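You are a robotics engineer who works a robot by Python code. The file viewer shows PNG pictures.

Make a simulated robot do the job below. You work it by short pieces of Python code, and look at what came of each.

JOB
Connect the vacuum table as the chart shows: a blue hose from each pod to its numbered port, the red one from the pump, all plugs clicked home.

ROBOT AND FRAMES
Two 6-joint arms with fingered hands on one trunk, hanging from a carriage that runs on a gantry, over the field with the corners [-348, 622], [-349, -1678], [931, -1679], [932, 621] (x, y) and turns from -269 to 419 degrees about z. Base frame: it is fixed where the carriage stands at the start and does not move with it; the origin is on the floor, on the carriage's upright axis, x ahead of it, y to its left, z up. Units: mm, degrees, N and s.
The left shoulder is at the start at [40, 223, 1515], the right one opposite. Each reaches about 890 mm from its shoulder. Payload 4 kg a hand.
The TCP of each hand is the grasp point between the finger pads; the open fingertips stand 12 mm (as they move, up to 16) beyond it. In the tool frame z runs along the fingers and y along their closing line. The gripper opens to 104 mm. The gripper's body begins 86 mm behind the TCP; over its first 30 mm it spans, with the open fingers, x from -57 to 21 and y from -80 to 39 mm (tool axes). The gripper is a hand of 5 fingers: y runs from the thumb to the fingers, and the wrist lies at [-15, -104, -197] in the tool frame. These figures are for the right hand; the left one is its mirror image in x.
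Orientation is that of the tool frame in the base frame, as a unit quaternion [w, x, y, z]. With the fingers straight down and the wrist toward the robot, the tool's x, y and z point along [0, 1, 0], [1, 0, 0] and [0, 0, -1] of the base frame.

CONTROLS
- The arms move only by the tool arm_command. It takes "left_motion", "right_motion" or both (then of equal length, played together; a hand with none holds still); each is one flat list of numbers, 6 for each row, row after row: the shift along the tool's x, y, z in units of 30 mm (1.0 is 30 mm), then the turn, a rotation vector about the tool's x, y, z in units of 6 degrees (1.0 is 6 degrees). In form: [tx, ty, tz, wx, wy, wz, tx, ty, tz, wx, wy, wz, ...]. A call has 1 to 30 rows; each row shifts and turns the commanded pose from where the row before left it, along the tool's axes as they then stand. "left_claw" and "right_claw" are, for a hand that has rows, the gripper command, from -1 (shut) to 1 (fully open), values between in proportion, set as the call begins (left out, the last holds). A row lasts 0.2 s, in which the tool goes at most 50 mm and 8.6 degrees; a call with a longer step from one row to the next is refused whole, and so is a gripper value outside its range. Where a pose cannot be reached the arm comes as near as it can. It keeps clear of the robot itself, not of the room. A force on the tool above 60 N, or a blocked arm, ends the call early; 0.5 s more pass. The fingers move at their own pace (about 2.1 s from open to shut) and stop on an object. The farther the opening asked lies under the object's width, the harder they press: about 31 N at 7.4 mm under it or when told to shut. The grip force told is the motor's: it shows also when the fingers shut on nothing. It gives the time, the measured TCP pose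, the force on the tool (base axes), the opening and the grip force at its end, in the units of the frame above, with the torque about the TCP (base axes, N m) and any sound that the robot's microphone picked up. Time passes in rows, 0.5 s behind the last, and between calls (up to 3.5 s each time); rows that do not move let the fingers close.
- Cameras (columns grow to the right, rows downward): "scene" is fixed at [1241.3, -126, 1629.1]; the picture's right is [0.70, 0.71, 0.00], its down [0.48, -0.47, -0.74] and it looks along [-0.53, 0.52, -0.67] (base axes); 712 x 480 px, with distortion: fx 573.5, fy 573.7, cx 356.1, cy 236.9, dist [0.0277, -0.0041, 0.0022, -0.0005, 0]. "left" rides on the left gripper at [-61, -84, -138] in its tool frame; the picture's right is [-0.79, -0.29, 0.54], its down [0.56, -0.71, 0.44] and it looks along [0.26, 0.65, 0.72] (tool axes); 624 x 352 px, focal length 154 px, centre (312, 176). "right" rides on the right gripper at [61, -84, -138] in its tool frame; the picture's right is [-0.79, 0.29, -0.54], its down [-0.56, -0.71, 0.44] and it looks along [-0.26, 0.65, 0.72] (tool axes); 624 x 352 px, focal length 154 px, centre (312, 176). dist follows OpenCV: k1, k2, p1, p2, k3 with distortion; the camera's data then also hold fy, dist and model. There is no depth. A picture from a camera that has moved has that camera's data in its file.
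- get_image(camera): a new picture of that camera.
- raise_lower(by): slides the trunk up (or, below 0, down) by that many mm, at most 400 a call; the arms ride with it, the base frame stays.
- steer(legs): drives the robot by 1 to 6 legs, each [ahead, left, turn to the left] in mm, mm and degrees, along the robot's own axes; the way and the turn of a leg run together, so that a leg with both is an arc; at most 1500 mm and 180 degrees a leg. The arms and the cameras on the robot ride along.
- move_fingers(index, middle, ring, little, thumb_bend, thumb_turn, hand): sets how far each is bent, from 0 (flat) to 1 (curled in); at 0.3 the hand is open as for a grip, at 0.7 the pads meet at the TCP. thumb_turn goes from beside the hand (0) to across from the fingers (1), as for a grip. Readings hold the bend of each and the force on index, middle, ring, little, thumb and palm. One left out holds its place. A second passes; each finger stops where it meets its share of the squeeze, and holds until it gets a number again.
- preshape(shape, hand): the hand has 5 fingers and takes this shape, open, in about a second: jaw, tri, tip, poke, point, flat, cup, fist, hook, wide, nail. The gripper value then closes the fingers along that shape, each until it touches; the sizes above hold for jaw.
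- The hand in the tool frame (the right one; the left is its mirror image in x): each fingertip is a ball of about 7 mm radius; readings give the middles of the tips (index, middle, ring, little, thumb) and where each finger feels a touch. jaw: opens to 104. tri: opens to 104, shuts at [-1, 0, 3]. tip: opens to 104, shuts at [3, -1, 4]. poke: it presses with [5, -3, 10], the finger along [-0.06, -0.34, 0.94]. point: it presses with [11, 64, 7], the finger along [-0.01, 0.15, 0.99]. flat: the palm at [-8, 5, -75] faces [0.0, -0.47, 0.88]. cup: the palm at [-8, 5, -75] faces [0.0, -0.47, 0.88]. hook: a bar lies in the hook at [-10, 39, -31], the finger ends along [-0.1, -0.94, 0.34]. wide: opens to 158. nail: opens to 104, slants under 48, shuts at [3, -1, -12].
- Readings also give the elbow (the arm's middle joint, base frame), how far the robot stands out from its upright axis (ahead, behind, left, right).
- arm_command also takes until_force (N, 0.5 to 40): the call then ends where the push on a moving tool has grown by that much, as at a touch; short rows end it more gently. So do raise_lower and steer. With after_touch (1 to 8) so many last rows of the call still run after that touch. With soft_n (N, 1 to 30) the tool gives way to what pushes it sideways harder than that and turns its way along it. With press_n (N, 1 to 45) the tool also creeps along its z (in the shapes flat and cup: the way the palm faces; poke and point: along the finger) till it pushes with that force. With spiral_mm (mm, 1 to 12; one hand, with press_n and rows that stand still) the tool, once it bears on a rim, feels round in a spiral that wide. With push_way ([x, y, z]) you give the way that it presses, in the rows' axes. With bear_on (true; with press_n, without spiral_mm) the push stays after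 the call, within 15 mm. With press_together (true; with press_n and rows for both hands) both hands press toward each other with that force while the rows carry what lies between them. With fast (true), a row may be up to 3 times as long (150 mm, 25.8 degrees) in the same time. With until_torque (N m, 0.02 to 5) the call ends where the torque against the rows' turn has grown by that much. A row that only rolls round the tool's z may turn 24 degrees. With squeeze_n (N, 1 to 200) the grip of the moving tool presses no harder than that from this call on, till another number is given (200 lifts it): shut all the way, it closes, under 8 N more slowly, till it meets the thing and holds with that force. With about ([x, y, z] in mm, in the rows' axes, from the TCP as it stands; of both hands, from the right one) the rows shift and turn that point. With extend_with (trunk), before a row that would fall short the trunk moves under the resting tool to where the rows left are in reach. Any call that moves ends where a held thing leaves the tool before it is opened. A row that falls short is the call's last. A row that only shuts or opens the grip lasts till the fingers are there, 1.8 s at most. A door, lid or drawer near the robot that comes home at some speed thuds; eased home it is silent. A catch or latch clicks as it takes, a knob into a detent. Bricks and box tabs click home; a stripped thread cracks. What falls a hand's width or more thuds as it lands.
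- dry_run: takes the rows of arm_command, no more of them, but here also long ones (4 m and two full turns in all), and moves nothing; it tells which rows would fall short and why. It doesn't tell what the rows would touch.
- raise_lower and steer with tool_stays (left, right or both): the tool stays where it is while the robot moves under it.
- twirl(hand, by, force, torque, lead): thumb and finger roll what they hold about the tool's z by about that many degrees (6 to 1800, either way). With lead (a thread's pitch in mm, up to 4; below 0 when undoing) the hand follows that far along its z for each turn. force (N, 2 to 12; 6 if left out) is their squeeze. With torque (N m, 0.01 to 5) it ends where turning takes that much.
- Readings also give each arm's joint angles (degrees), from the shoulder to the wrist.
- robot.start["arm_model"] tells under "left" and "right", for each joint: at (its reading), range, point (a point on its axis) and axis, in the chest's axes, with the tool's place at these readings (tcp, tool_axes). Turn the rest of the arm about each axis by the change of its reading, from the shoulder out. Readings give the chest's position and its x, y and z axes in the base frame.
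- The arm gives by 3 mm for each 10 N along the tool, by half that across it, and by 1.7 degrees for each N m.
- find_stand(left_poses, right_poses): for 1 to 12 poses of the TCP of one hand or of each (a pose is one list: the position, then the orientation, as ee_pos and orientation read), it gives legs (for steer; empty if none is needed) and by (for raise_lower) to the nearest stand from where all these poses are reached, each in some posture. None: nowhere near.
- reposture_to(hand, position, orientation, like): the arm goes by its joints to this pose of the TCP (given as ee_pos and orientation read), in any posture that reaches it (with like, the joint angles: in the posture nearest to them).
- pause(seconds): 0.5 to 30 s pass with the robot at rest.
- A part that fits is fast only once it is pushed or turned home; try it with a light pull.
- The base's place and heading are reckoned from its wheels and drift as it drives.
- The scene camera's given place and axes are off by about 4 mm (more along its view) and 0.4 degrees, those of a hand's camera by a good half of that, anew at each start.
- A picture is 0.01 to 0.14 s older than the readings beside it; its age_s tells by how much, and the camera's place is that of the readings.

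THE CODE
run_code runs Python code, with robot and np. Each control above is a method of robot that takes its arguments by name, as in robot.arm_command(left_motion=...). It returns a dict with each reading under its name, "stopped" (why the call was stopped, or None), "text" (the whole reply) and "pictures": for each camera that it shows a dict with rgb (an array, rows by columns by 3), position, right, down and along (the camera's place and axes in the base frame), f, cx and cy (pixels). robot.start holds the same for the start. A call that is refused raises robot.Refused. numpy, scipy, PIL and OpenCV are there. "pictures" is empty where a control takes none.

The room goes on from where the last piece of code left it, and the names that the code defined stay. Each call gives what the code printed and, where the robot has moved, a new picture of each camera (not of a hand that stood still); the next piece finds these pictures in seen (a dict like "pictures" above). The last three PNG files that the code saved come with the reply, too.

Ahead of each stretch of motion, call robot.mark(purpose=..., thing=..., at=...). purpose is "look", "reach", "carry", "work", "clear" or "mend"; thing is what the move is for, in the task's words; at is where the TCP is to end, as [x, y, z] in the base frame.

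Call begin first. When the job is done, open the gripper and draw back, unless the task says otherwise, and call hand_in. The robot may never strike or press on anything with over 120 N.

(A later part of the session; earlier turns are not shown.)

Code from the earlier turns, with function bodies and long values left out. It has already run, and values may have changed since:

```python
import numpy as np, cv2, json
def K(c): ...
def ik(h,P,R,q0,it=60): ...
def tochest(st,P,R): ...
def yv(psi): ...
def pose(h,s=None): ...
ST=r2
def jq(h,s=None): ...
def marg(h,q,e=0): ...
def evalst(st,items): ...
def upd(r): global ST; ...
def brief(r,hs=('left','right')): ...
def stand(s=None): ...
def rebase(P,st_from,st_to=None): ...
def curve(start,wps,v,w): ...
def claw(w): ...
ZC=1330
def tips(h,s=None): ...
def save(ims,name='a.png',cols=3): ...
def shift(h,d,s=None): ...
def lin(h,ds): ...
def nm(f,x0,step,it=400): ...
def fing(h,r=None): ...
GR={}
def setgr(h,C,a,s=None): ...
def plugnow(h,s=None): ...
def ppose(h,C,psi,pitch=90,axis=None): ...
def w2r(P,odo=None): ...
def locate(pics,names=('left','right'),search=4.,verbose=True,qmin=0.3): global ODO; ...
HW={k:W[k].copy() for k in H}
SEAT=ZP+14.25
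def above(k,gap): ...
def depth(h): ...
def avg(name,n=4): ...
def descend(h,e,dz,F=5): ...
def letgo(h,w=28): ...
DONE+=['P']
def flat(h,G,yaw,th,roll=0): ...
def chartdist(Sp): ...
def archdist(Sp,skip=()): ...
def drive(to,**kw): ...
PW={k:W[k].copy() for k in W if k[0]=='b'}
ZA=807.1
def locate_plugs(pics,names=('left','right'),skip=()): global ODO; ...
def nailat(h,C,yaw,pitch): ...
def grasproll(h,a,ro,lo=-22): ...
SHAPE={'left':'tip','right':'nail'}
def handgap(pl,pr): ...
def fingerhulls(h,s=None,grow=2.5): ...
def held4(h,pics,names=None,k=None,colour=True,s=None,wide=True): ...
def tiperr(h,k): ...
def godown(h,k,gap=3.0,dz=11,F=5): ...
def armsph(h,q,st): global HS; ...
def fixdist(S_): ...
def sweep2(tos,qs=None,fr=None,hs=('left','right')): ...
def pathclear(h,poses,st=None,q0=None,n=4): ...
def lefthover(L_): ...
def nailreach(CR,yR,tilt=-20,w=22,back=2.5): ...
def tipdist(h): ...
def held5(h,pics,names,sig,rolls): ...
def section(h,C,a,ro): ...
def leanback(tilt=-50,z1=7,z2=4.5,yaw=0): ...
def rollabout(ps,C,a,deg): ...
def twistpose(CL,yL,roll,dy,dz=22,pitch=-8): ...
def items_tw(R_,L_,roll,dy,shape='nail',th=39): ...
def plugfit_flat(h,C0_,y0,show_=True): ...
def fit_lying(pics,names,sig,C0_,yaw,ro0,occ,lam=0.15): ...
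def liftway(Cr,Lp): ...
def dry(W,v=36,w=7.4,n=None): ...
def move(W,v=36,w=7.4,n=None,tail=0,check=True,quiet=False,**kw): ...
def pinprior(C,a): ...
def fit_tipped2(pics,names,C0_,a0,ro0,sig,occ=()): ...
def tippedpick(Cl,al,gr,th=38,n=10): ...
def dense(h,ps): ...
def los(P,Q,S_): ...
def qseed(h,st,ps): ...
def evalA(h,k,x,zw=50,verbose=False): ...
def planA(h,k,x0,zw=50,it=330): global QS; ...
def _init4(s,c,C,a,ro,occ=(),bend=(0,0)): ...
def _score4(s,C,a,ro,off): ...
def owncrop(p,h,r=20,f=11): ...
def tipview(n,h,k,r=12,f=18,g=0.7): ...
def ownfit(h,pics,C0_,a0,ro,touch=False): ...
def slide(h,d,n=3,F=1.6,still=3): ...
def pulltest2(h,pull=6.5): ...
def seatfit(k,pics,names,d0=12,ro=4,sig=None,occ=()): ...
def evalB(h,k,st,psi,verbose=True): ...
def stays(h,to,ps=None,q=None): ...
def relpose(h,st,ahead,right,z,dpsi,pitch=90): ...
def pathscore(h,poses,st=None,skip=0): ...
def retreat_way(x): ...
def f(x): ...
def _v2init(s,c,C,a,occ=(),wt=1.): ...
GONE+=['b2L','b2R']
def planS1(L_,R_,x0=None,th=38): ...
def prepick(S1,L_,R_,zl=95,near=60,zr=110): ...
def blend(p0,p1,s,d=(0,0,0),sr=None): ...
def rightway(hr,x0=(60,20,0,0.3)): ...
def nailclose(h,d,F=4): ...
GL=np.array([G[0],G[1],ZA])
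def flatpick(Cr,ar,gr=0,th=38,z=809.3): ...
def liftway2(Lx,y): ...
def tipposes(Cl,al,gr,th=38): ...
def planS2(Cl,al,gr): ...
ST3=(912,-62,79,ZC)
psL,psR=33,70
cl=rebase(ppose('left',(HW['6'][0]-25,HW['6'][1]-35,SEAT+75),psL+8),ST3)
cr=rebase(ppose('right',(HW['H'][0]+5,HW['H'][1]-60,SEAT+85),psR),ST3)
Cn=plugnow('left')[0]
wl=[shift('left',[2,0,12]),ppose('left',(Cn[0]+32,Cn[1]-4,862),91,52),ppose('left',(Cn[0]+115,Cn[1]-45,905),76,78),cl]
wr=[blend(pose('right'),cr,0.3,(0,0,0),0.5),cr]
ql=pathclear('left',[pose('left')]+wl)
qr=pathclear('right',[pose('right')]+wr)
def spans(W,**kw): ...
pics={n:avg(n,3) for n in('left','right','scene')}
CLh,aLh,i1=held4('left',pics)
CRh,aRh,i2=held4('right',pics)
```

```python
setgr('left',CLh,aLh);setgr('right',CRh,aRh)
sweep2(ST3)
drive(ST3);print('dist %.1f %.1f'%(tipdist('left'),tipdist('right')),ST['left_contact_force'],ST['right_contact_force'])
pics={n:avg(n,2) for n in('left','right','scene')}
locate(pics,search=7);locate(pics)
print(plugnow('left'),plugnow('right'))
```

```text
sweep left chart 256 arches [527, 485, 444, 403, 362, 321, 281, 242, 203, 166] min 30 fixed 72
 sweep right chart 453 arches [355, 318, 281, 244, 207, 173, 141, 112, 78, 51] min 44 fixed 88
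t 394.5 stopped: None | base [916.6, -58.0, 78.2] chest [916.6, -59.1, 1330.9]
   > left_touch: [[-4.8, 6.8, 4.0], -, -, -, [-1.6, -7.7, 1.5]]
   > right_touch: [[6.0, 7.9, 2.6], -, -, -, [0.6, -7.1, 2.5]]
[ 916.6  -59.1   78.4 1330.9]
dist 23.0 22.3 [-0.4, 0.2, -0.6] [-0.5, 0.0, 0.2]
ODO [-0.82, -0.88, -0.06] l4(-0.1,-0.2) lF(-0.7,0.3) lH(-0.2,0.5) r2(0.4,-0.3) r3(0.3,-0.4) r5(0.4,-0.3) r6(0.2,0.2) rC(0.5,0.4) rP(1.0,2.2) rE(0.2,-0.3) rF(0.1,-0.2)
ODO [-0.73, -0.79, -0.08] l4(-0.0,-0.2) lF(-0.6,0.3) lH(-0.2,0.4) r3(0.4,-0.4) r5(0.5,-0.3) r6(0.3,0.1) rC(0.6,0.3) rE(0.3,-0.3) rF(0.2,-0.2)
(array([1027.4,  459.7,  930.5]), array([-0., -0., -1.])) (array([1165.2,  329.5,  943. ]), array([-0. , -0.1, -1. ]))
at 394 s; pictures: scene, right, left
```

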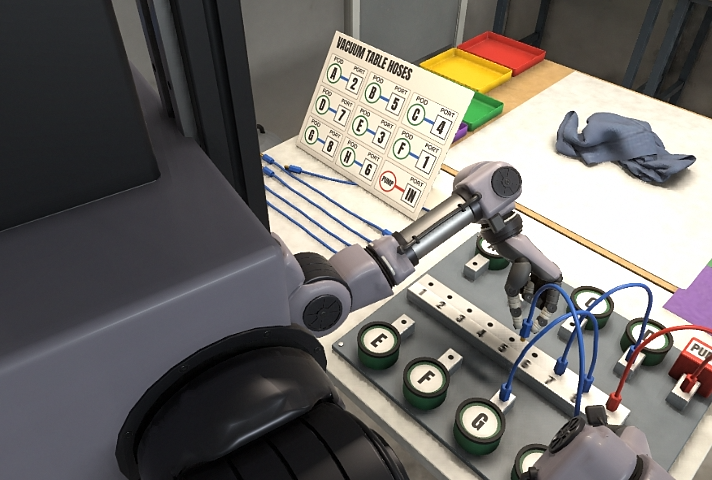

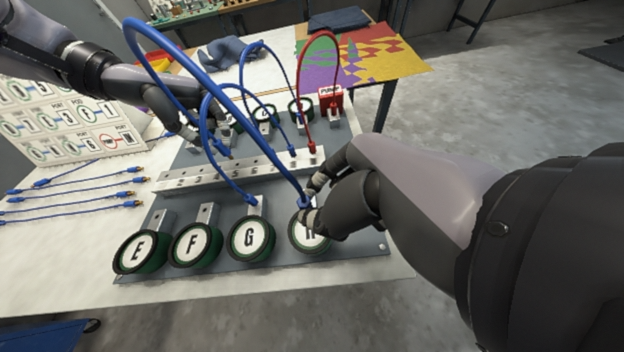

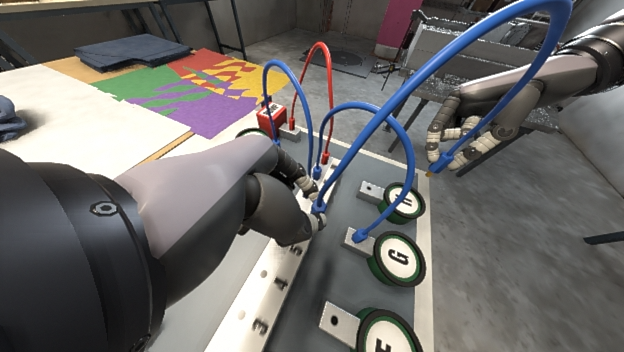

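```python
hr=ppose('right',above('H',9),psR);hl=ppose('left',above('6',36),psL)
wr=[ppose('right',above('H',9)+[2,-10,32],psR),hr];wl=[hl]
pathclear('right',[pose('right')]+wr);pathclear('left',[pose('left')]+wl)
robot.mark(purpose='carry',thing='blue hose plug to pod H',at=[float(x) for x in hr[0]])
move({'left':wl,'right':wr},v=22,tail=1);print('dist %.1f %.1f'%(tipdist('left'),tipdist('right')))
pics={n:avg(n,3) for n in('left','right','scene')}
locate(pics)
C,a,ims=held4('right',pics,None,'H')
save(ims)
```

```text
path right margin 8.5 arches [114, 100, 87, 73, 61, 57, 55, 52, 50] fixed [88, 80, 73, 67, 59, 51, 43, 35, 27] chart 559
 path left margin 0.5 arches [19, 17, 14, 16, 15] fixed [66, 56, 48, 40, 33] chart 270
t 396.3 stopped: None | base [916.9, -57.9, 78.2] chest [916.7, -59.0, 1330.9]
  left pos [1038.9, 500.1, 910.7] F [0.3, 0.3, -0.1] M [0.0, 0.01, 0.01] w 10.1 grip 20.0 ff [19.2, 0.0, 0.0, 0.0, 19.3, 0.0] q [ 42.1 -12.6  54.8  35.5 -88.8 -20.6]
  right pos [1162.2, 389.1, 880.5] F [0.5, -0.8, 0.1] M [-0.02, 0.02, 0.0] w 11.9 grip 20.2 ff [17.5, 0.0, 0.0, 0.0, 17.6, 0.0] q [  1.7  -1.7 108.4  24.3 -73.6  24.7]
   > left_touch: [[-5.1, 7.5, 3.8], -, -, -, [-0.6, -6.9, 2.0]]
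   > right_touch: [[5.6, 8.9, 2.9], -, -, -, [1.0, -6.3, 1.1]]
   > left joints allow a turn about the tool's z of: [20.0, -20.0]
   > right joints allow a turn about the tool's z of: [30.0, -130.0]
dist 23.0 22.3
ODO [0.63, 1.15, -0.13] l4(-1.1,1.8) l5(-0.6,2.4) r1(0.7,-0.4) r3(0.1,-0.2) r4(0.1,-0.1) r5(0.1,0.6) r6(-0.1,1.1) rA(1.2,-0.6) rE(0.1,-0.1) rF(-0.2,-0.2)
C [1156.1  391.1  876.8] axis [  -4.    1. -100.] roll 56 bend [-0.9 -0.2] offs [-0.  -0.  -0.   0.2] score 319
fit C [1156.   391.   875.6] axis [   2.   -0. -100.] roll 53 offs [-0.1  0.   0.1  0.2] score 324 | alts [(328, [-0.1, -0.1, 0.0]), (323, [-0.3, -0.3, 0.2]), (308, [-0.4, 0.3, -0.1]), (326, [-0.5, 0.0, -0.6])]
  tool C [2.  0.5 7.8] axis [-63.  16.  76.] back 4.8 off [2.  0.9 0. ] tilt 1.0 tip-hole [1.3 1.2 7. ]
at 396 s; pictures: scene, right, left, a.png
```

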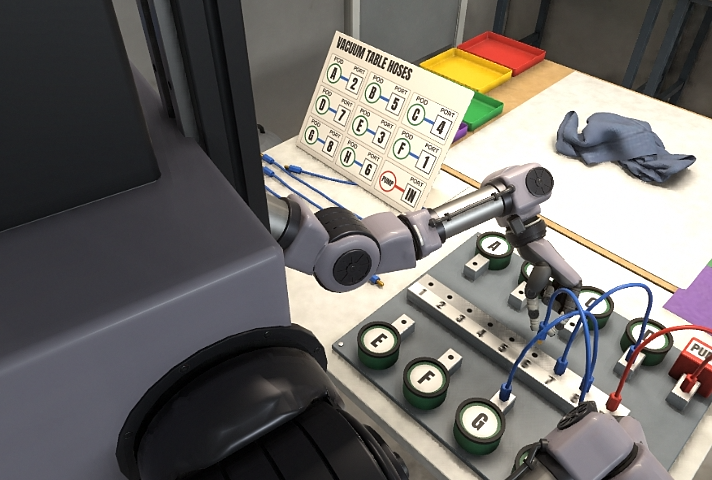

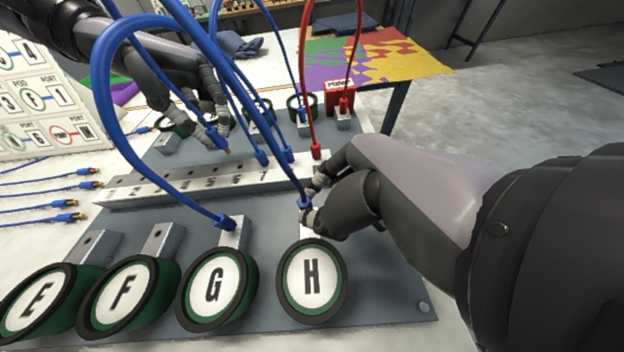

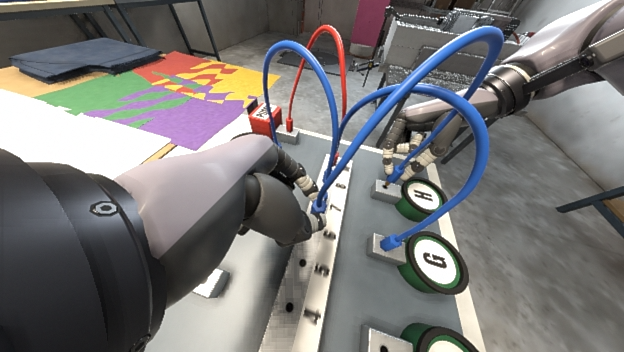

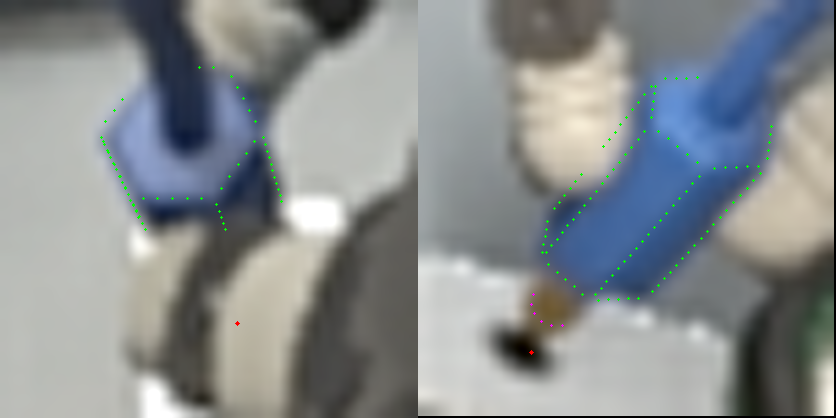

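```python
ODO=np.array([0.25,0.35,-0.115]);setgr('right',C,a);print(tiperr('right','H'))
robot.mark(purpose='work',thing='blue hose plug into pod H',at=[float(x) for x in pose('right')[0]+tiperr('right','H')-[0,0,14]])
r=godown('right','H')
```

```text
[-0.9 -0.5 -7. ]
before descent [ 1.6  0.2 -2.5]
t 398.6 stopped: None | base [916.9, -57.9, 78.2] chest [916.7, -58.8, 1330.9]
  right pos [1164.0, 391.3, 865.8] F [0.0, 1.0, 2.6] M [-0.02, 0.03, -0.04] w 12.1 grip 20.6 ff [18.0, 0.1, 0.0, 0.1, 18.1, 0.0] q [  1.4  -1.3 106.2  25.1 -71.1  23.7]
   > left_touch: [[-5.4, 6.7, 4.1], -, -, -, [-2.0, -7.1, 2.3]]
   > right_touch: [[5.3, 7.9, 3.0], -, -, -, [1.7, -5.5, 1.9]]
   > right joints allow a turn about the tool's z of: [40.0, -130.0]
right tips [ 7.6 11.7  3.8] [  0.8 -11.1   1.9] bend [0.67, 1.0, 1.0, 1.0, 0.67, 1.0] ff [18.0, 0.1, 0.0, 0.1, 18.1, 0.0] w 12.1 grip 20.6 ['right_touch: [[5.3, 7.9, 3.0], -, -, -, [1.7, -5.5, 1.9]]']
depth 7.7 tip xy [1158.3  393.2]
at 399 s; pictures: scene, right
```

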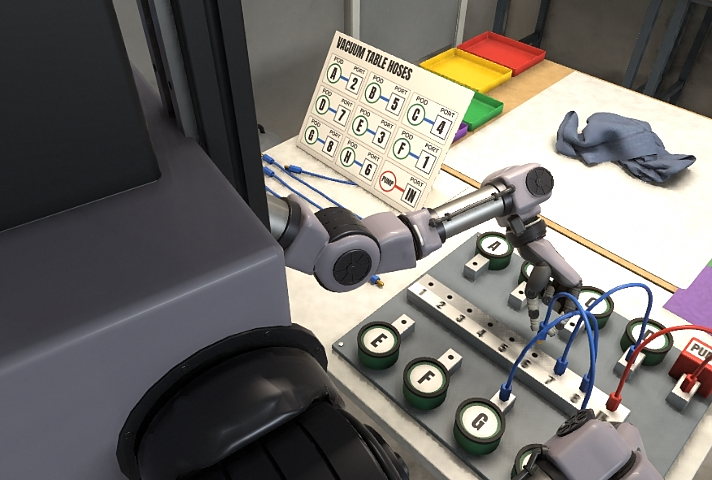

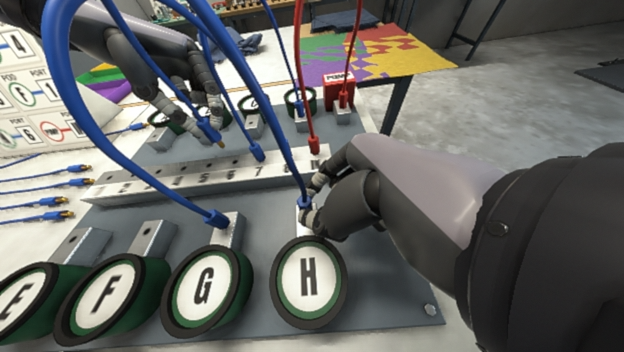

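```python
pics={n:avg(n,2) for n in('left','right')}
print(tiperr('right','H'),plugnow('right'))
save([tipview('left','right','H',r=16,f=14),owncrop(pics,'right')])
```

```text
[-2.7 -2.8  7.7] (array([1157.8,  393.2,  860.9]), array([ 0., -0., -1.]))
at 399 s; pictures: a.png
```

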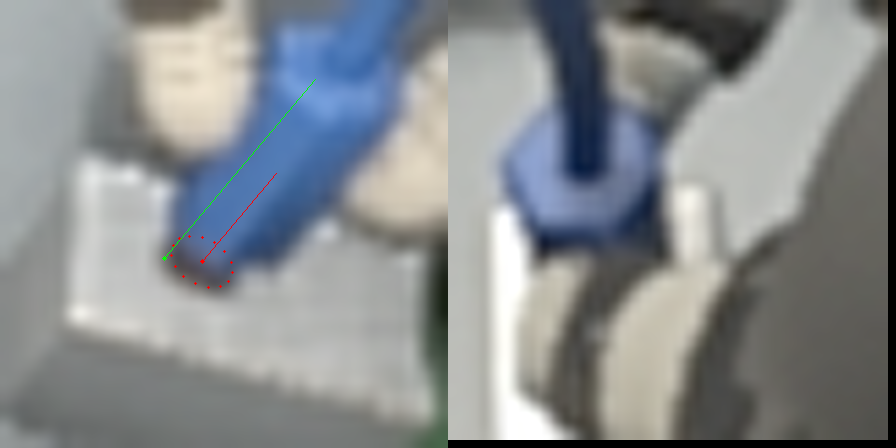

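```python
def press_home(h,sq=28,F=22,dz=None,d=(0,0)):
    dz=dz or (14.3-depth(h))+10
    n=int(np.ceil(dz/2.0))
    r=upd(robot.arm_command(**{h+'_motion':lin(h,[(d[0]/2,d[1]/2,-dz/n)]*2+[(0,0,-dz/n)]*(n-2)),h+'_claw':-1},squeeze_n=sq,until_force=F));brief(r,[h]);fing(h);print('depth %.1f'%depth(h));return r
r=press_home('right',28,20,d=(-1.3,-1.0))
```

```text
t 400.9 stopped: None | base [916.9, -57.9, 78.2] chest [916.9, -58.6, 1331.0]
  right pos [1161.7, 390.9, 856.3] F [-2.8, -2.6, 20.1] M [0.0, 0.06, 0.01] w 11.5 grip 28.2 ff [25.9, 0.0, 0.0, 0.1, 29.6, 0.0] q [  1.   -1.3 104.8  25.6 -69.2  22.7]
   > left_touch: [[-5.4, 7.4, 3.8], -, -, -, [-0.6, -7.3, 2.1]]
   > right_touch: [[6.4, 8.4, 3.4], -, -, -, [0.6, -6.4, 1.5]]
   > right joints allow a turn about the tool's z of: [40.0, -140.0]
   > heard: snap
right tips [ 5.5 11.1  2.2] [  0.4 -10.8   2.4] bend [0.68, 1.0, 1.0, 1.0, 0.66, 1.0] ff [25.9, 0.0, 0.0, 0.1, 29.6, 0.0] w 11.5 grip 28.2 ['right_touch: [[6.4, 8.4, 3.4], -, -, -, [0.6, -6.4, 1.5]]']
depth 17.2
at 401 s; pictures: scene, right
```

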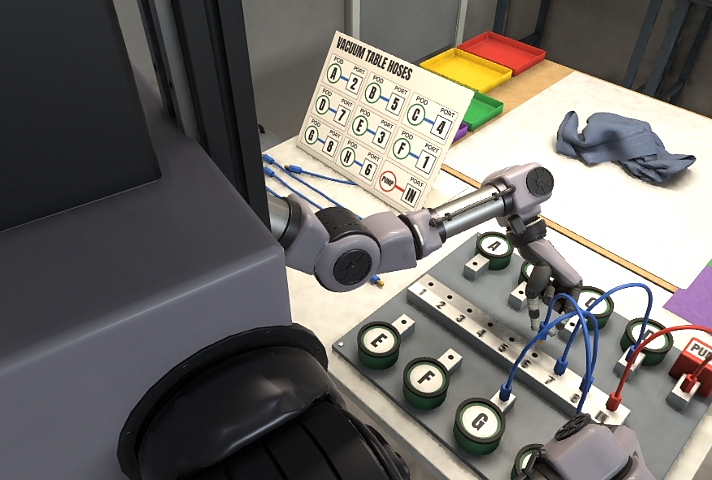

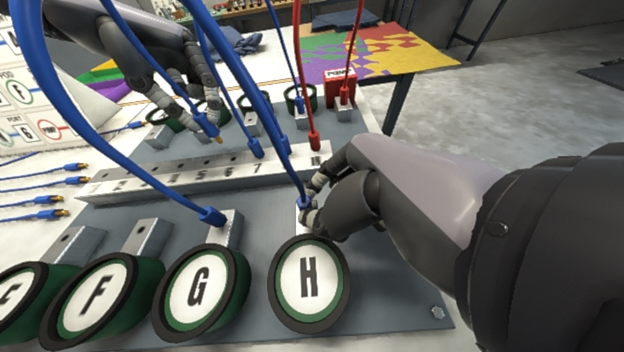

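```python
r=pulltest2('right')
```

```text
pull 16.2 mm: F [-2.7, 2.5, -9.6] depth 17.2 -> 13.2 w 10.5 []
at 402 s; pictures: scene, right
```

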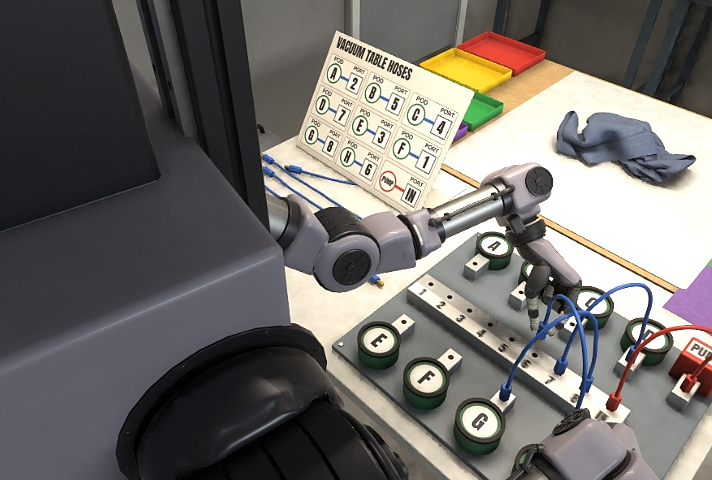

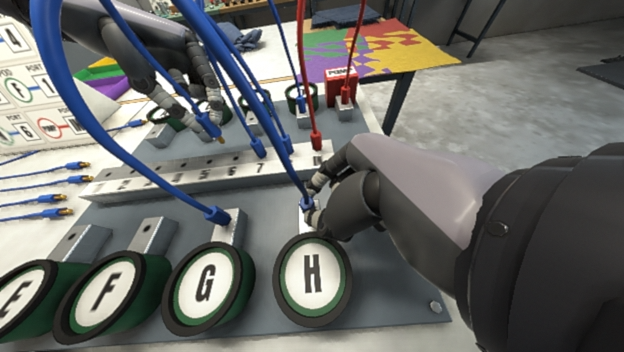

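```python
DONE.append('H')
hl=ppose('left',above('6',8),psL)
robot.mark(purpose='carry',thing='blue hose plug to port 6',at=[float(x) for x in hl[0]])
o=letgo('right',25);print(o)
wr=[shift('right',o*14+[0,0,12]),shift('right',o*34+[0,0,24])];pathclear('right',[pose('right')]+wr)
move({'left':[hl],'right':wr},v=16,tail=1);print('dist %.1f'%tipdist('left'))
pics={n:avg(n,3) for n in('left','right','scene')}
locate(pics)
C,a,ims=held4('left',pics,['left','right','scene'],'6')
save(ims)
```

```text
open 24.3 404.4
[ 1.  -0.1  0. ]
 path right margin 10.4 arches [50, 51, 53, 55, 56, 58, 61, 64, 67] fixed [4, 4, 5, 6, 8, 11, 16, 20, 25] chart 553
t 405.8 stopped: None | base [916.9, -57.9, 78.2] chest [916.7, -59.0, 1330.9]
  left pos [1038.9, 496.2, 880.2] F [-0.9, 0.0, -0.6] M [0.03, 0.01, 0.04] w 10.1 grip 20.0 ff [19.3, 0.0, 0.0, 0.0, 19.3, 0.0] q [ 42.3 -12.2  48.8  36.1 -84.3 -24.1]
  right pos [1195.2, 384.1, 888.7] F [0.3, -0.2, -1.1] M [0.01, 0.01, 0.03] w 25.1 grip 0.1 ff [0.0, 0.1, 0.0, 0.1, 0.1, 0.1] q [  1.6   5.4 109.6  30.4 -73.5  27.5]
   > left_touch: [[-4.5, 6.9, 4.0], -, -, -, [-1.6, -6.4, 2.1]]
   > left joints allow a turn about the tool's z of: [10.0, -30.0]
   > right joints allow a turn about the tool's z of: [80.0, -130.0]
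dist 23.0
ODO [-0.26, -0.84, -0.15] l4(-1.2,-0.6) l5(-1.1,-0.1) r3(0.6,-0.3) r4(0.4,-0.2) r5(0.0,-0.1) rC(-0.0,0.0) rE(0.7,-0.1) rF(0.0,-0.2)
  local right [0.06, 0.04] 4
  local scene [-0.02, -0.02] 3
C [1041.   491.8  874.2] axis [   5.   -1. -100.] roll 43 bend [1.3 0. ] offs [-0.   0.1  0.1  0.1 -0.1 -0.1] score 620
fit C [1040.6  491.7  873.4] axis [   4.   -2. -100.] roll 46 offs [ 0.2  0.1  0.2 -0.3  0.1 -0.1] score 547 | alts [(549, [0.5, 0.3, 0.2]), (518, [0.8, 0.4, 0.4]), (543, [0.2, 0.0, 0.4]), (552, [-0.0, -0.1, -0.1])]
  tool C [ 0.5 -0.2  8.3] axis [57. 14. 81.] back 6.6 off [-0.4  0.4 -0. ] tilt 2.5 tip-hole [ 0.7 -4.9  4.8]
at 406 s; pictures: scene, right, left, a.png
```

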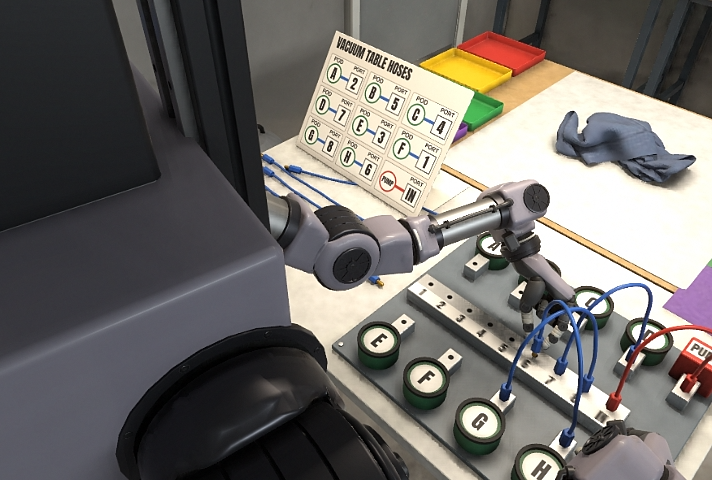

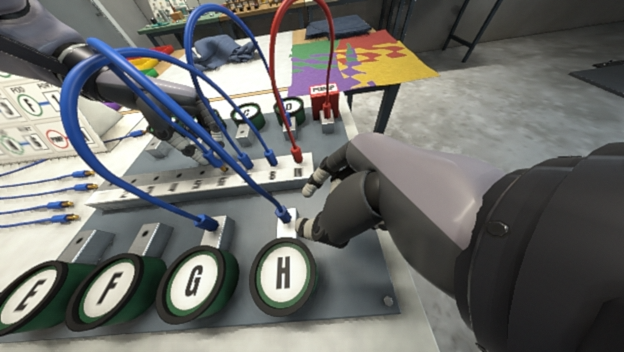

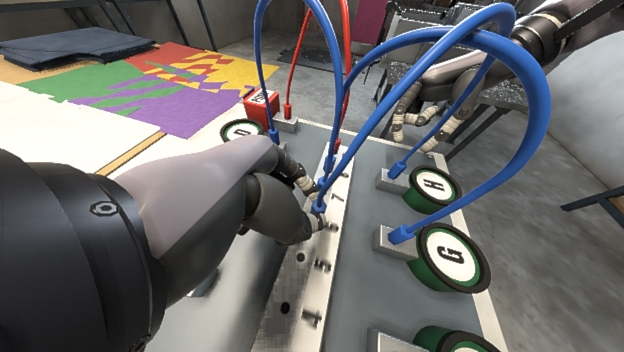

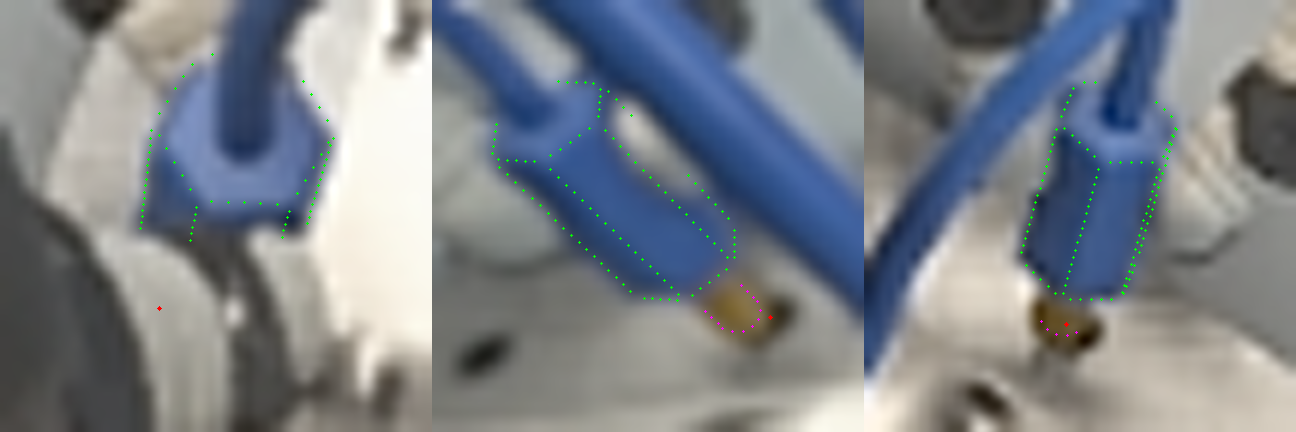

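```python
setgr('left',C,a)
robot.mark(purpose='work',thing='blue hose plug into port 6',at=[float(x) for x in pose('left')[0]+tiperr('left','6')-[0,0,14]])
def godown(h,k,gap=3.0,dz=11,F=5,g=0.55):
    e=tiperr(h,k);upd(robot.arm_command(**{h+'_motion':lin(h,[(e[0],e[1],(e[2]+gap)/2),(0,0,(e[2]+gap)/2)])}))
    e=tiperr(h,k);print('before descent',e)
    return descend(h,e*g,-e[2]+dz-3,F)
r=godown('left','6')
```

```text
before descent [ 0.9 -0.3 -2.7]
t 408.3 stopped: None | base [916.9, -57.9, 78.2] chest [916.7, -58.9, 1330.8]
  left pos [1038.4, 501.3, 867.8] F [0.2, 0.1, 2.9] M [-0.01, 0.0, 0.01] w 10.2 grip 20.6 ff [19.6, 0.0, 0.0, 0.0, 19.9, 0.1] q [ 44.9 -11.6  42.1  37.2 -80.9 -26.6]
   > left_touch: [[-4.4, 6.4, 3.4], -, -, -, [-1.9, -7.5, 3.6]]
   > left joints allow a turn about the tool's z of: [10.0, -30.0]
left tips [-6.1  9.8  3.7] [ -1.1 -11.9   1.9] bend [0.68, 1.0, 1.0, 1.0, 0.66, 1.0] ff [19.6, 0.0, 0.0, 0.0, 19.9, 0.1] w 10.2 grip 20.6 ['left_touch: [[-4.4, 6.4, 3.4], -, -, -, [-1.9, -7.5, 3.6]]']
depth 7.6 tip xy [1041.2  496.2]
at 408 s; pictures: scene, left
```

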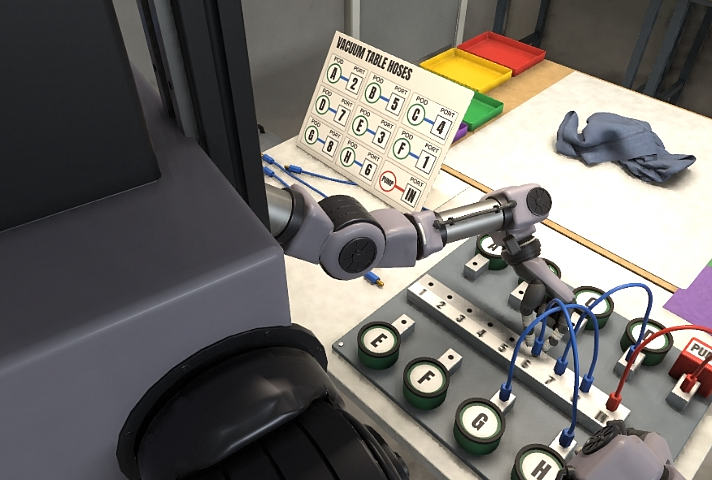

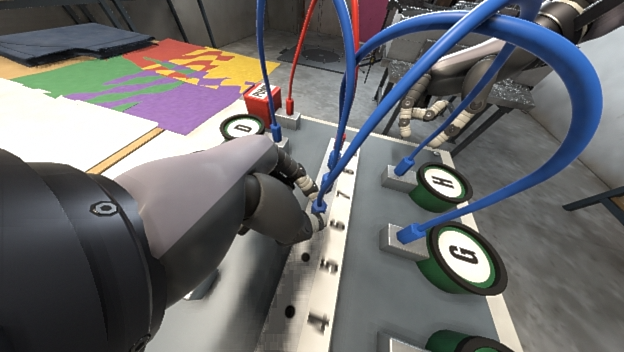

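```python
def seat(h,d=(0,0)):
    r=press_home(h,28,20,d=d)
    if 'heard: snap' in r['text']: pulltest2(h,6.0);return True
    print('NO SNAP');return False
seat('left')
```

```text
t 410.7 stopped: stopped in row 9 (left hand): the force on the tool changed by as much as was asked; the commanded pose now lies on the row's line, as far along as the tool got | base [916.9, -57.8, 78.2] chest [916.7, -59.2, 1330.7]
  left pos [1039.6, 500.8, 859.7] F [-0.8, -4.0, 5.9] M [-0.05, 0.05, 0.03] w 9.7 grip 28.1 ff [25.1, 0.1, 0.1, 0.0, 27.2, 0.1] q [ 46.5 -11.3  37.6  38.3 -78.8 -28.4]
   > left_touch: [[-4.8, 5.9, 2.6], -, -, -, [0.4, -8.2, 1.4]]
   > left joints allow a turn about the tool's z of: [0.0, -30.0]
   > heard: snap
   > stopped in row 9 (left hand): the force on the tool changed by as much as was asked; the commanded pose now lies on the row's line, as far along as the tool got
left tips [-6.8  8.9  2.7] [  1.2 -11.9   2.3] bend [0.69, 1.0, 1.0, 1.0, 0.65, 1.0] ff [25.1, 0.1, 0.1, 0.0, 27.2, 0.1] w 9.7 grip 28.1 ['left_touch: [[-4.8, 5.9, 2.6], -, -, -, [0.4, -8.2, 1.4]]']
depth 15.7
pull 6.3 mm: F [-1.0, -2.0, -8.7] depth 15.7 -> 13.4 w 8.6 []
at 412 s; pictures: scene, left
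```

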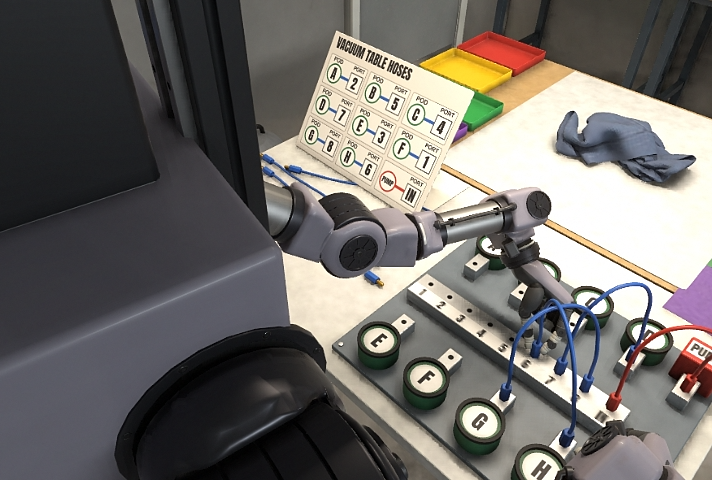

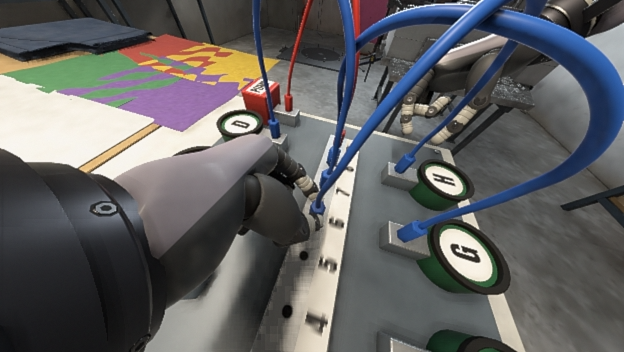

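```python
DONE.append('6');GONE+=['b3L','b3R']
L_,R_=PW['b5L'],PW['b5R']
S1=(L_[0]+217,L_[1]-629,93.3,ZC);m,qs=evalst(S1,items_tw(R_,L_,30,-20,'tip',38));print(S1,m,np.round(qs[0]),np.round(qs[3]))
pl,_=prepick(S1,L_,R_,zl=105)
o=pose('left')[1]@np.array([0,0,-1.]);o[2]=0;o/=np.linalg.norm(o);print(o,pl[0])
wl=[shift('left',o*14+[0,0,22]),shift('left',o*50+[-15,0,45]),pl];ql=pathclear('left',[pose('left')]+wl)
for ah,ri in((470,260),(440,260),(420,270)):
    pr=relpose('right',stand(),ah,ri,905,0);print(ah,ri,pr[0]);qr=pathclear('right',[pose('right'),pr]);sweep2(S1,{'left':ql,'right':qr})
```

```text
(np.float64(513.6137302404411), np.float64(-174.49014453180013), 93.3, 1330) 3.262966369467721 [ 35. -15.  18. -95. -62.  61.] [ 46. -12.  30. -27. -69.  22.]
[-0.4  0.9  0. ] [864.2 606.9 900.2]
 path left margin 1.5 arches [10, 9, 11, 12, 12, 19, 27, 34, 43, 78, 117, 131, 120] fixed [4, 4, 6, 10, 14, 22, 32, 42, 54, 64, 54, 49, 43] chart 181
470 260 [1273.4  347.4  909.8]
 path right margin 13.8 arches [25, 44, 62, 81, 101] fixed [28, 43, 56, 72, 84] chart 591
 sweep left chart 87 arches [120, 159, 200, 240, 282, 324, 366, 408, 449, 490] min 121 fixed 43
 sweep right chart 327 arches [101, 61, 22, -3, 0, 8, -6, 9, 20, 48] min -6 fixed 32
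440 260 [1267.4  318.   909.8]
 path right margin 13.8 arches [25, 42, 61, 81, 104] fixed [28, 42, 53, 70, 84] chart 591
 sweep left chart 87 arches [120, 159, 200, 240, 282, 324, 366, 408, 449, 490] min 121 fixed 43
 sweep right chart 354 arches [104, 68, 36, 12, 22, 29, 10, 32, 44, 70] min 11 fixed 47
420 270 [1273.2  296.4  909.8]
 path right margin 13.2 arches [25, 44, 66, 92, 119] fixed [28, 42, 55, 72, 84] chart 591
 sweep left chart 87 arches [120, 159, 200, 240, 282, 324, 366, 408, 449, 490] min 121 fixed 43
 sweep right chart 374 arches [119, 86, 56, 33, 35, 49, 31, 43, 60, 80] min 32 fixed 53
at 412 s; pictures: none, as the robot has not moved
```

```python
pr=relpose('right',stand(),408,272,905,0)
robot.mark(purpose='clear',thing='blue hose plug in port 6',at=[float(x) for x in pl[0]])
o=letgo('left',24)
wl=[shift('left',o*14+[0,0,22]),shift('left',o*50+[-15,0,45]),pl]
move({'left':wl,'right':[pr]})
sweep2(S1)
robot.mark(purpose='reach',thing='blue hose for pod B, left plug',at=[float(L_[0]),float(L_[1]),ZA])
drive(S1)
upd(robot.preshape(shape='nail',hand='left'));SHAPE['left']='nail'
pics={n:avg(n,2) for n in('left','right','scene')}
locate_plugs(pics,skip=GONE)
print(pose('left')[0],pose('right')[0],ST['left_gripper_width'],ST['right_gripper_width'])
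```

```text
open 27.5 414.7
t 417.8 stopped: None | base [916.9, -57.9, 78.2] chest [916.0, -59.9, 1330.8]
  left pos [863.5, 608.4, 902.1] F [0.9, 0.0, -0.6] M [0.02, 0.01, 0.02] w 27.5 grip 0.0 ff [0.0, 0.1, 0.0, 0.1, 0.0, 0.0] q [ 27.1 -13.3  74.8 -22.5 -63.4  17.7]
  right pos [1270.4, 283.7, 909.0] F [-0.1, 0.0, -0.2] M [0.03, 0.02, 0.0] w 25.1 grip 0.0 ff [0.0, 0.1, 0.0, 0.0, 0.0, 0.1] q [-13.5  38.7 119.   60.5 -59.6  29.8]
   > left joints allow a turn about the tool's z of: [100.0, 0.0]
   > right joints allow a turn about the tool's z of: [60.0, -110.0]
 sweep left chart 87 arches [124, 162, 203, 243, 284, 326, 368, 410, 451, 492] min 125 fixed 46
 sweep right chart 385 arches [124, 92, 64, 43, 46, 59, 43, 53, 72, 90] min 43 fixed 52
t 420.7 stopped: None | base [510.2, -176.8, 92.9] chest [512.4, -174.5, 1331.2]
[ 512.4 -174.5   92.7 1331.2]
ODO [-1.38, -0.14, -0.15] lb5L(-0.0,-0.3) lb6L(0.3,-0.1) lb7L(0.2,-0.0) lb8L(0.2,0.5) rb5R(-0.8,0.5) rb6R(-0.4,0.1) rb7R(-0.1,0.3)
[296.7 461.1 902.6] [771.8 246.6 908.1] 94.0 25.1
at 424 s; pictures: scene, right, left
```

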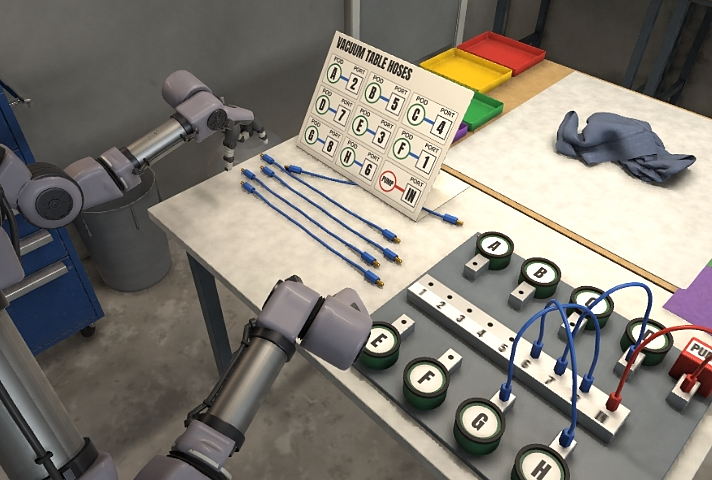

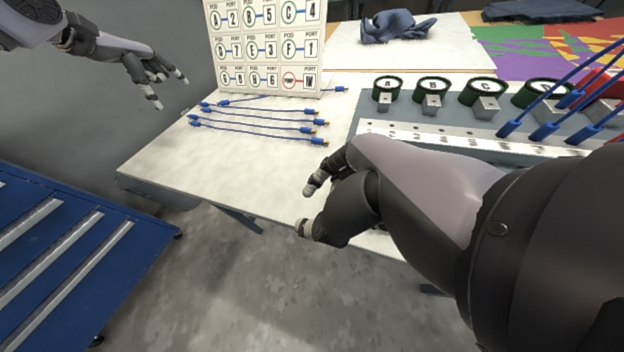

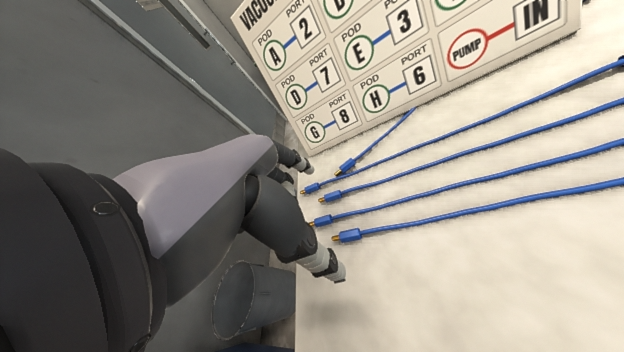

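```python
CL=w2r(PW['b5L']);CR=w2r(PW['b5R']);st=stand()
hl=nailat('left',CL+yv(180)*3.5+[0,0,20],180,0);hr=flat('right',(CR[0]+14,CR[1],838),0,38)
print(evalst(st,[('right',[hr],[35,-15,19,-94,-63,61])]))
wr=rightway(hr,(40,50,0,0.1));pathclear('right',[pose('right')]+wr);pathclear('left',[pose('left'),hl])
```

```text
(np.float64(0.8565212486996518), [array([ 30.1, -15.1,  33.6, -91. , -60.5,  49.9])])
[31.3 28.9 -6.8 -0. ] (np.float64(0.8551737935896018), np.float64(116.94680149811302), np.float64(14.899744106724938), array([ 30.1, -15.1,  33.6, -91. , -60.5,  49.9]))
 path right margin -0.5 arches [210, 190, 166, 139, 116, 199, 244, 278, 311] fixed [63, 46, 36, 25, 28, 32, 25, 20, 14] chart 157
 path left margin 1.8 arches [648, 645, 643, 642, 642] fixed [91, 69, 47, 25, 3] chart 149
at 424 s; pictures: none, as the robot has not moved
```

```python
def curvescore(h,wps,n=14,skip=0):
    cv=curve(pose(h),wps,36,7.4)[0];st=stand();q=jq(h);ms=[];Ss=[]
    for t in np.linspace(0,1,n+1)[1:]:
        q,e=ik(h,*tochest(st,*cv(t)),q);ms.append(marg(h,q,e));Ss.append(armsph(h,q,st))
    return min(ms),min(archdist(s) for s in Ss[skip:]),min(fixdist(s) for s in Ss[skip:]),min(map(chartdist,Ss)),np.round(ms,1)
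def rightway(hr,x0=(30,50,0,0.1)):
    p0=pose('right');mk=lambda x:[blend(p0,hr,0.6,x[:3],np.clip(x[3],0,1)),blend(p0,hr,0.95,x[4:7],np.clip(x[7],0,1)),hr]
    def f(x):
        m,ar,fx,ch,ms=curvescore('right',mk(x),12);return -min(ms[:-1].min(),2.0)+0.2*max(0,13-fx)+0.2*max(0,40-ar)+0.004*(np.linalg.norm(x[:3])+np.linalg.norm(x[4:7]))
    o=nm(f,list(x0)+[20,15,0,0.65],[20,20,15,0.15,15,15,10,0.15],150);print(np.round(o.x,2),curvescore('right',mk(o.x)));return mk(o.x)
hr=flat('right',(CR[0]+16,CR[1],836),0,38)
wr=rightway(hr)
```

```text
[ 0.3  0.6 -0.1  0.2 13.3 23.9  5.1  0.9] (np.float64(1.1134618766531492), np.float64(201.5505408173055), np.float64(12.892182318941991), np.float64(154.71899389325034), array([15. , 13.5, 13.1, 13.1, 13.4, 11.1,  7.9,  5.6,  3.8,  2.6,  2.1,  2. ,  2.4,  1.1]))
at 424 s; pictures: none, as the robot has not moved
```

```python
move({'left':[hl],'right':wr},left_claw=claw(22),right_claw=claw(25),tail=1)
CL,yL=plugfit_flat('left',CL,180)
```

```text
t 430.0 stopped: None | base [509.8, -176.9, 92.9] chest [512.4, -174.5, 1331.3]
  left pos [290.1, 455.5, 816.8] F [0.0, -0.6, 0.3] M [-0.05, -0.02, 0.0] w 20.5 grip 0.0 ff [0.0, 0.0, 0.0, 0.1, 0.0, 0.0] q [ 25.3 -11.   61.  -24.8 -48.9  24.9]
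  right pos [720.9, 453.4, 843.8] F [0.3, -0.7, -1.0] M [0.0, 0.0, 0.0] w 25.1 grip 0.1 ff [0.1, 0.1, 0.0, 0.0, 0.1, 0.1] q [ 30.  -14.9  34.  -90.7 -60.3  49.7]
   > left joints allow a turn about the tool's z of: [90.0, -60.0]
   > right joints allow a turn about the tool's z of: [20.0, -90.0]
plug [298.3 453.3 807.1] 179.4 tips mid [293.4 454.6 829.3]
at 430 s; pictures: scene, right, left, a.png
```

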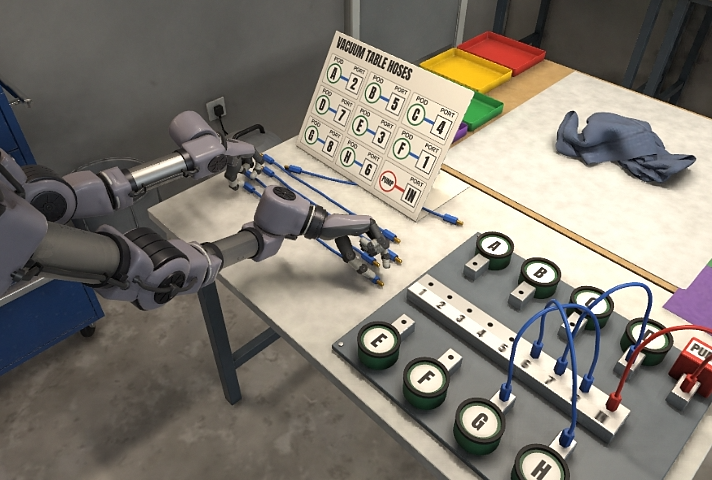

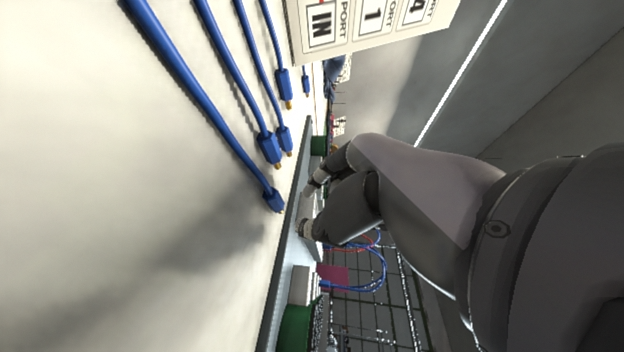

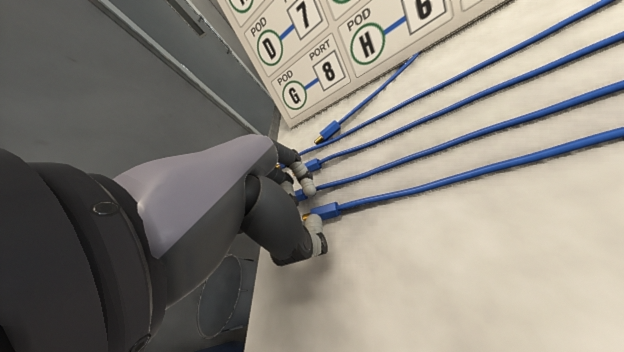

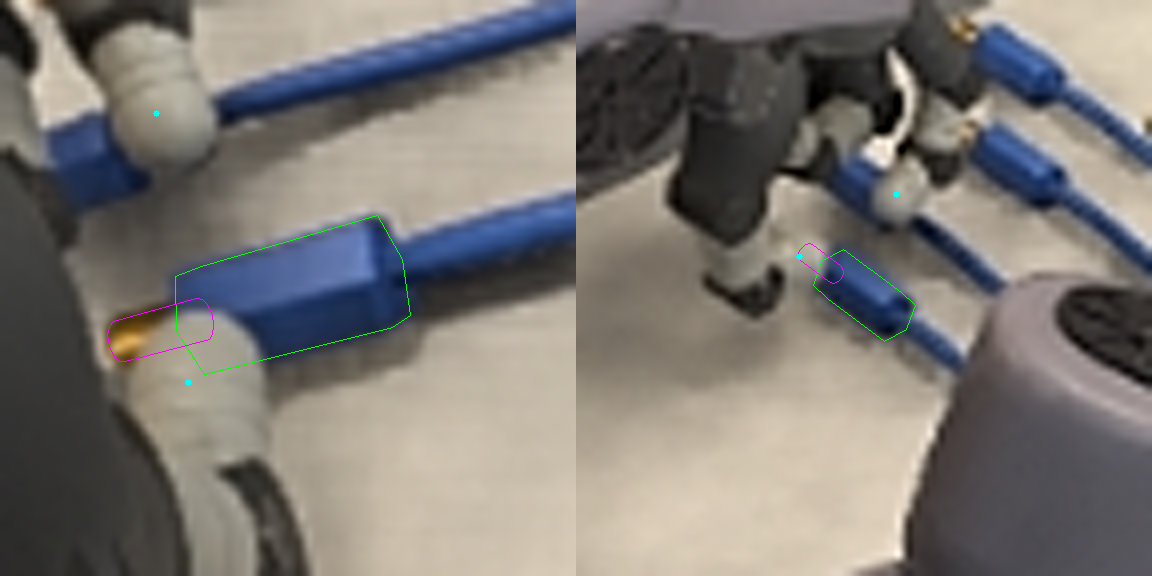

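```python
G=CL+3.5*yv(yL);d=G-tips('left')[[0,4]].mean(0)
nailclose('left',d)
pics={'left':avg('left',2)};save([owncrop(pics,'left',r=30,f=9)])
```

```text
F [2.2, -0.6, 3.0] [[293.4, 473.4, 809.1], [297.6, 436.5, 807.9]] [0.0, 0.1, 0.0, 0.1, 0.9, 0.0] 431.5
t 433.2 stopped: None | base [509.8, -176.9, 92.9] chest [512.3, -174.2, 1331.3]
  left pos [290.9, 455.3, 794.7] F [1.1, 0.2, 4.1] M [0.13, -0.01, -0.03] w 13.1 grip 4.8 ff [4.2, 0.0, 0.0, 0.0, 4.4, 0.1] q [ 25.4 -10.6  56.4 -26.2 -44.5  27.5]
   > left_touch: [[-5.2, 6.9, -12.0], -, -, -, [-2.2, -10.0, -12.1]]
   > left joints allow a turn about the tool's z of: [80.0, -60.0]
left tips [ -7.1  11.4 -12.1] [ -0.1 -15.8 -13.7] bend [0.74, 0.99, 1.0, 1.0, 0.5, 1.0] ff [4.2, 0.0, 0.0, 0.0, 4.4, 0.1] w 13.1 grip 4.8 ['left_touch: [[-5.2, 6.9, -12.0], -, -, -, [-2.2, -10.0, -12.1]]']
span 17.2 idx n [-0.6 -4.8 -0.4] thumb n [ 0.4  6.2 -1.2] pts [294.  462.6 807.2] [295.8 445.6 806.2]
[[294.5 467.4 807.6]
 [295.4 439.3 807.4]] dist 28.1
at 433 s; pictures: scene, left, a.png
```

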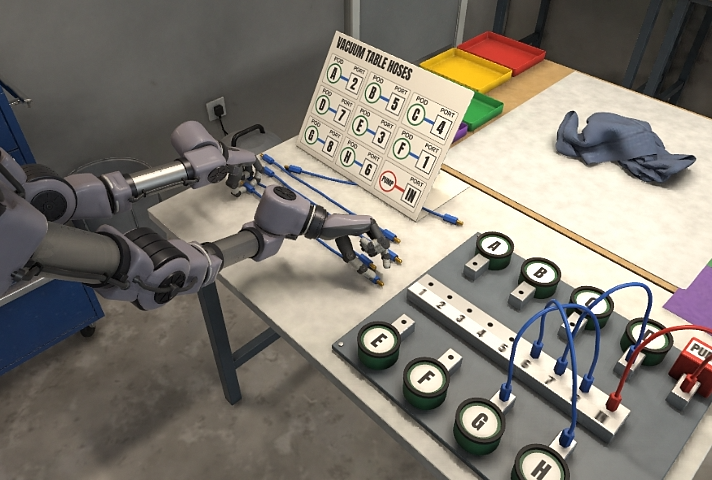

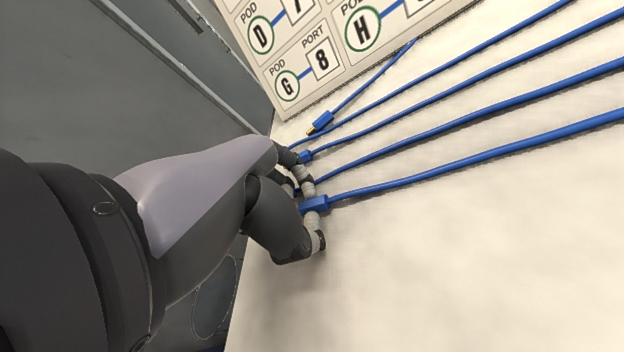

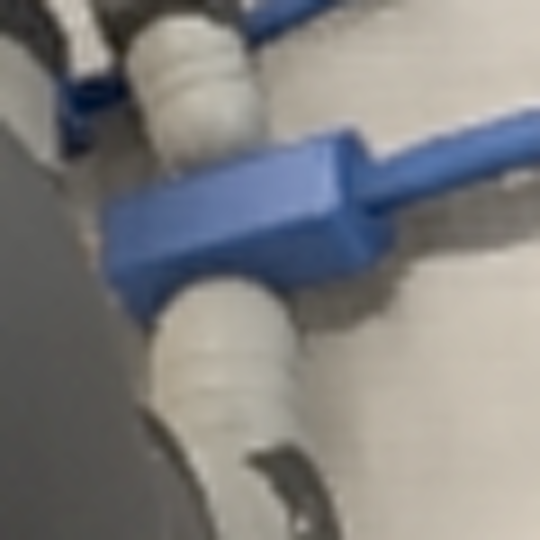

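```python
def dotwist(G,yH,CR):
    global GL
    GL=np.array([G[0],G[1],ZA])
    robot.mark(purpose='work',thing='blue hose, left plug: roll the hose',at=[float(GL[0]),float(GL[1]-20),ZA+22])
    wl=[nailat('left',GL+[0,0,9],180,-2),twistpose(GL,yH,12,-8,18,-6),twistpose(GL,yH,31,-20,22,-8)]
    move({'left':wl},v=14,w=4.5,tail=1);print('dist %.1f'%tipdist('left'))
    pics={n:avg(n,3) for n in('right','scene','left')}
    Cr,ar,ror,ims=fit_lying(pics,['right','scene'],[0.3,1.0],CR+[-3,2,0],3,28,fingerhulls('right'))
    print('grasp roll',grasproll('right',ar,ror))
    save(ims+[owncrop(pics,'left',r=30,f=8)]);return Cr,ar,ror
yH=179.5
Cr,ar,ror=dotwist(G,yH,CR)
```

```text
t 435.3 stopped: None | base [509.8, -176.9, 92.9] chest [512.3, -174.4, 1331.3]
  left pos [288.7, 428.0, 817.6] F [0.4, -0.2, 0.0] M [0.03, 0.0, 0.01] w 12.0 grip 4.8 ff [3.8, 0.1, 0.1, 0.1, 3.5, 0.1] q [ 46.  -11.7  30.2 -26.1 -70.6  20.7]
   > left_touch: [[-5.7, 7.5, -11.0], -, -, -, [-1.4, -10.6, -12.3]]
   > left joints allow a turn about the tool's z of: [40.0, -20.0]
dist 28.4
fit C [701.5 455.5 807. ] axis [100.   5.   0.] roll 24 offs [-0.1  0.1  0.7 -0.1] score 267 | alts [(259, [-0.1, -0.1, -0.1]), (257, [0.2, 0.1, -0.1]), (217, [-0.8, -2.1, -0.7]), (240, [0.5, 0.5, -0.3])]
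grasp roll -6.242546583569066
at 435 s; pictures: scene, left, a.png
```

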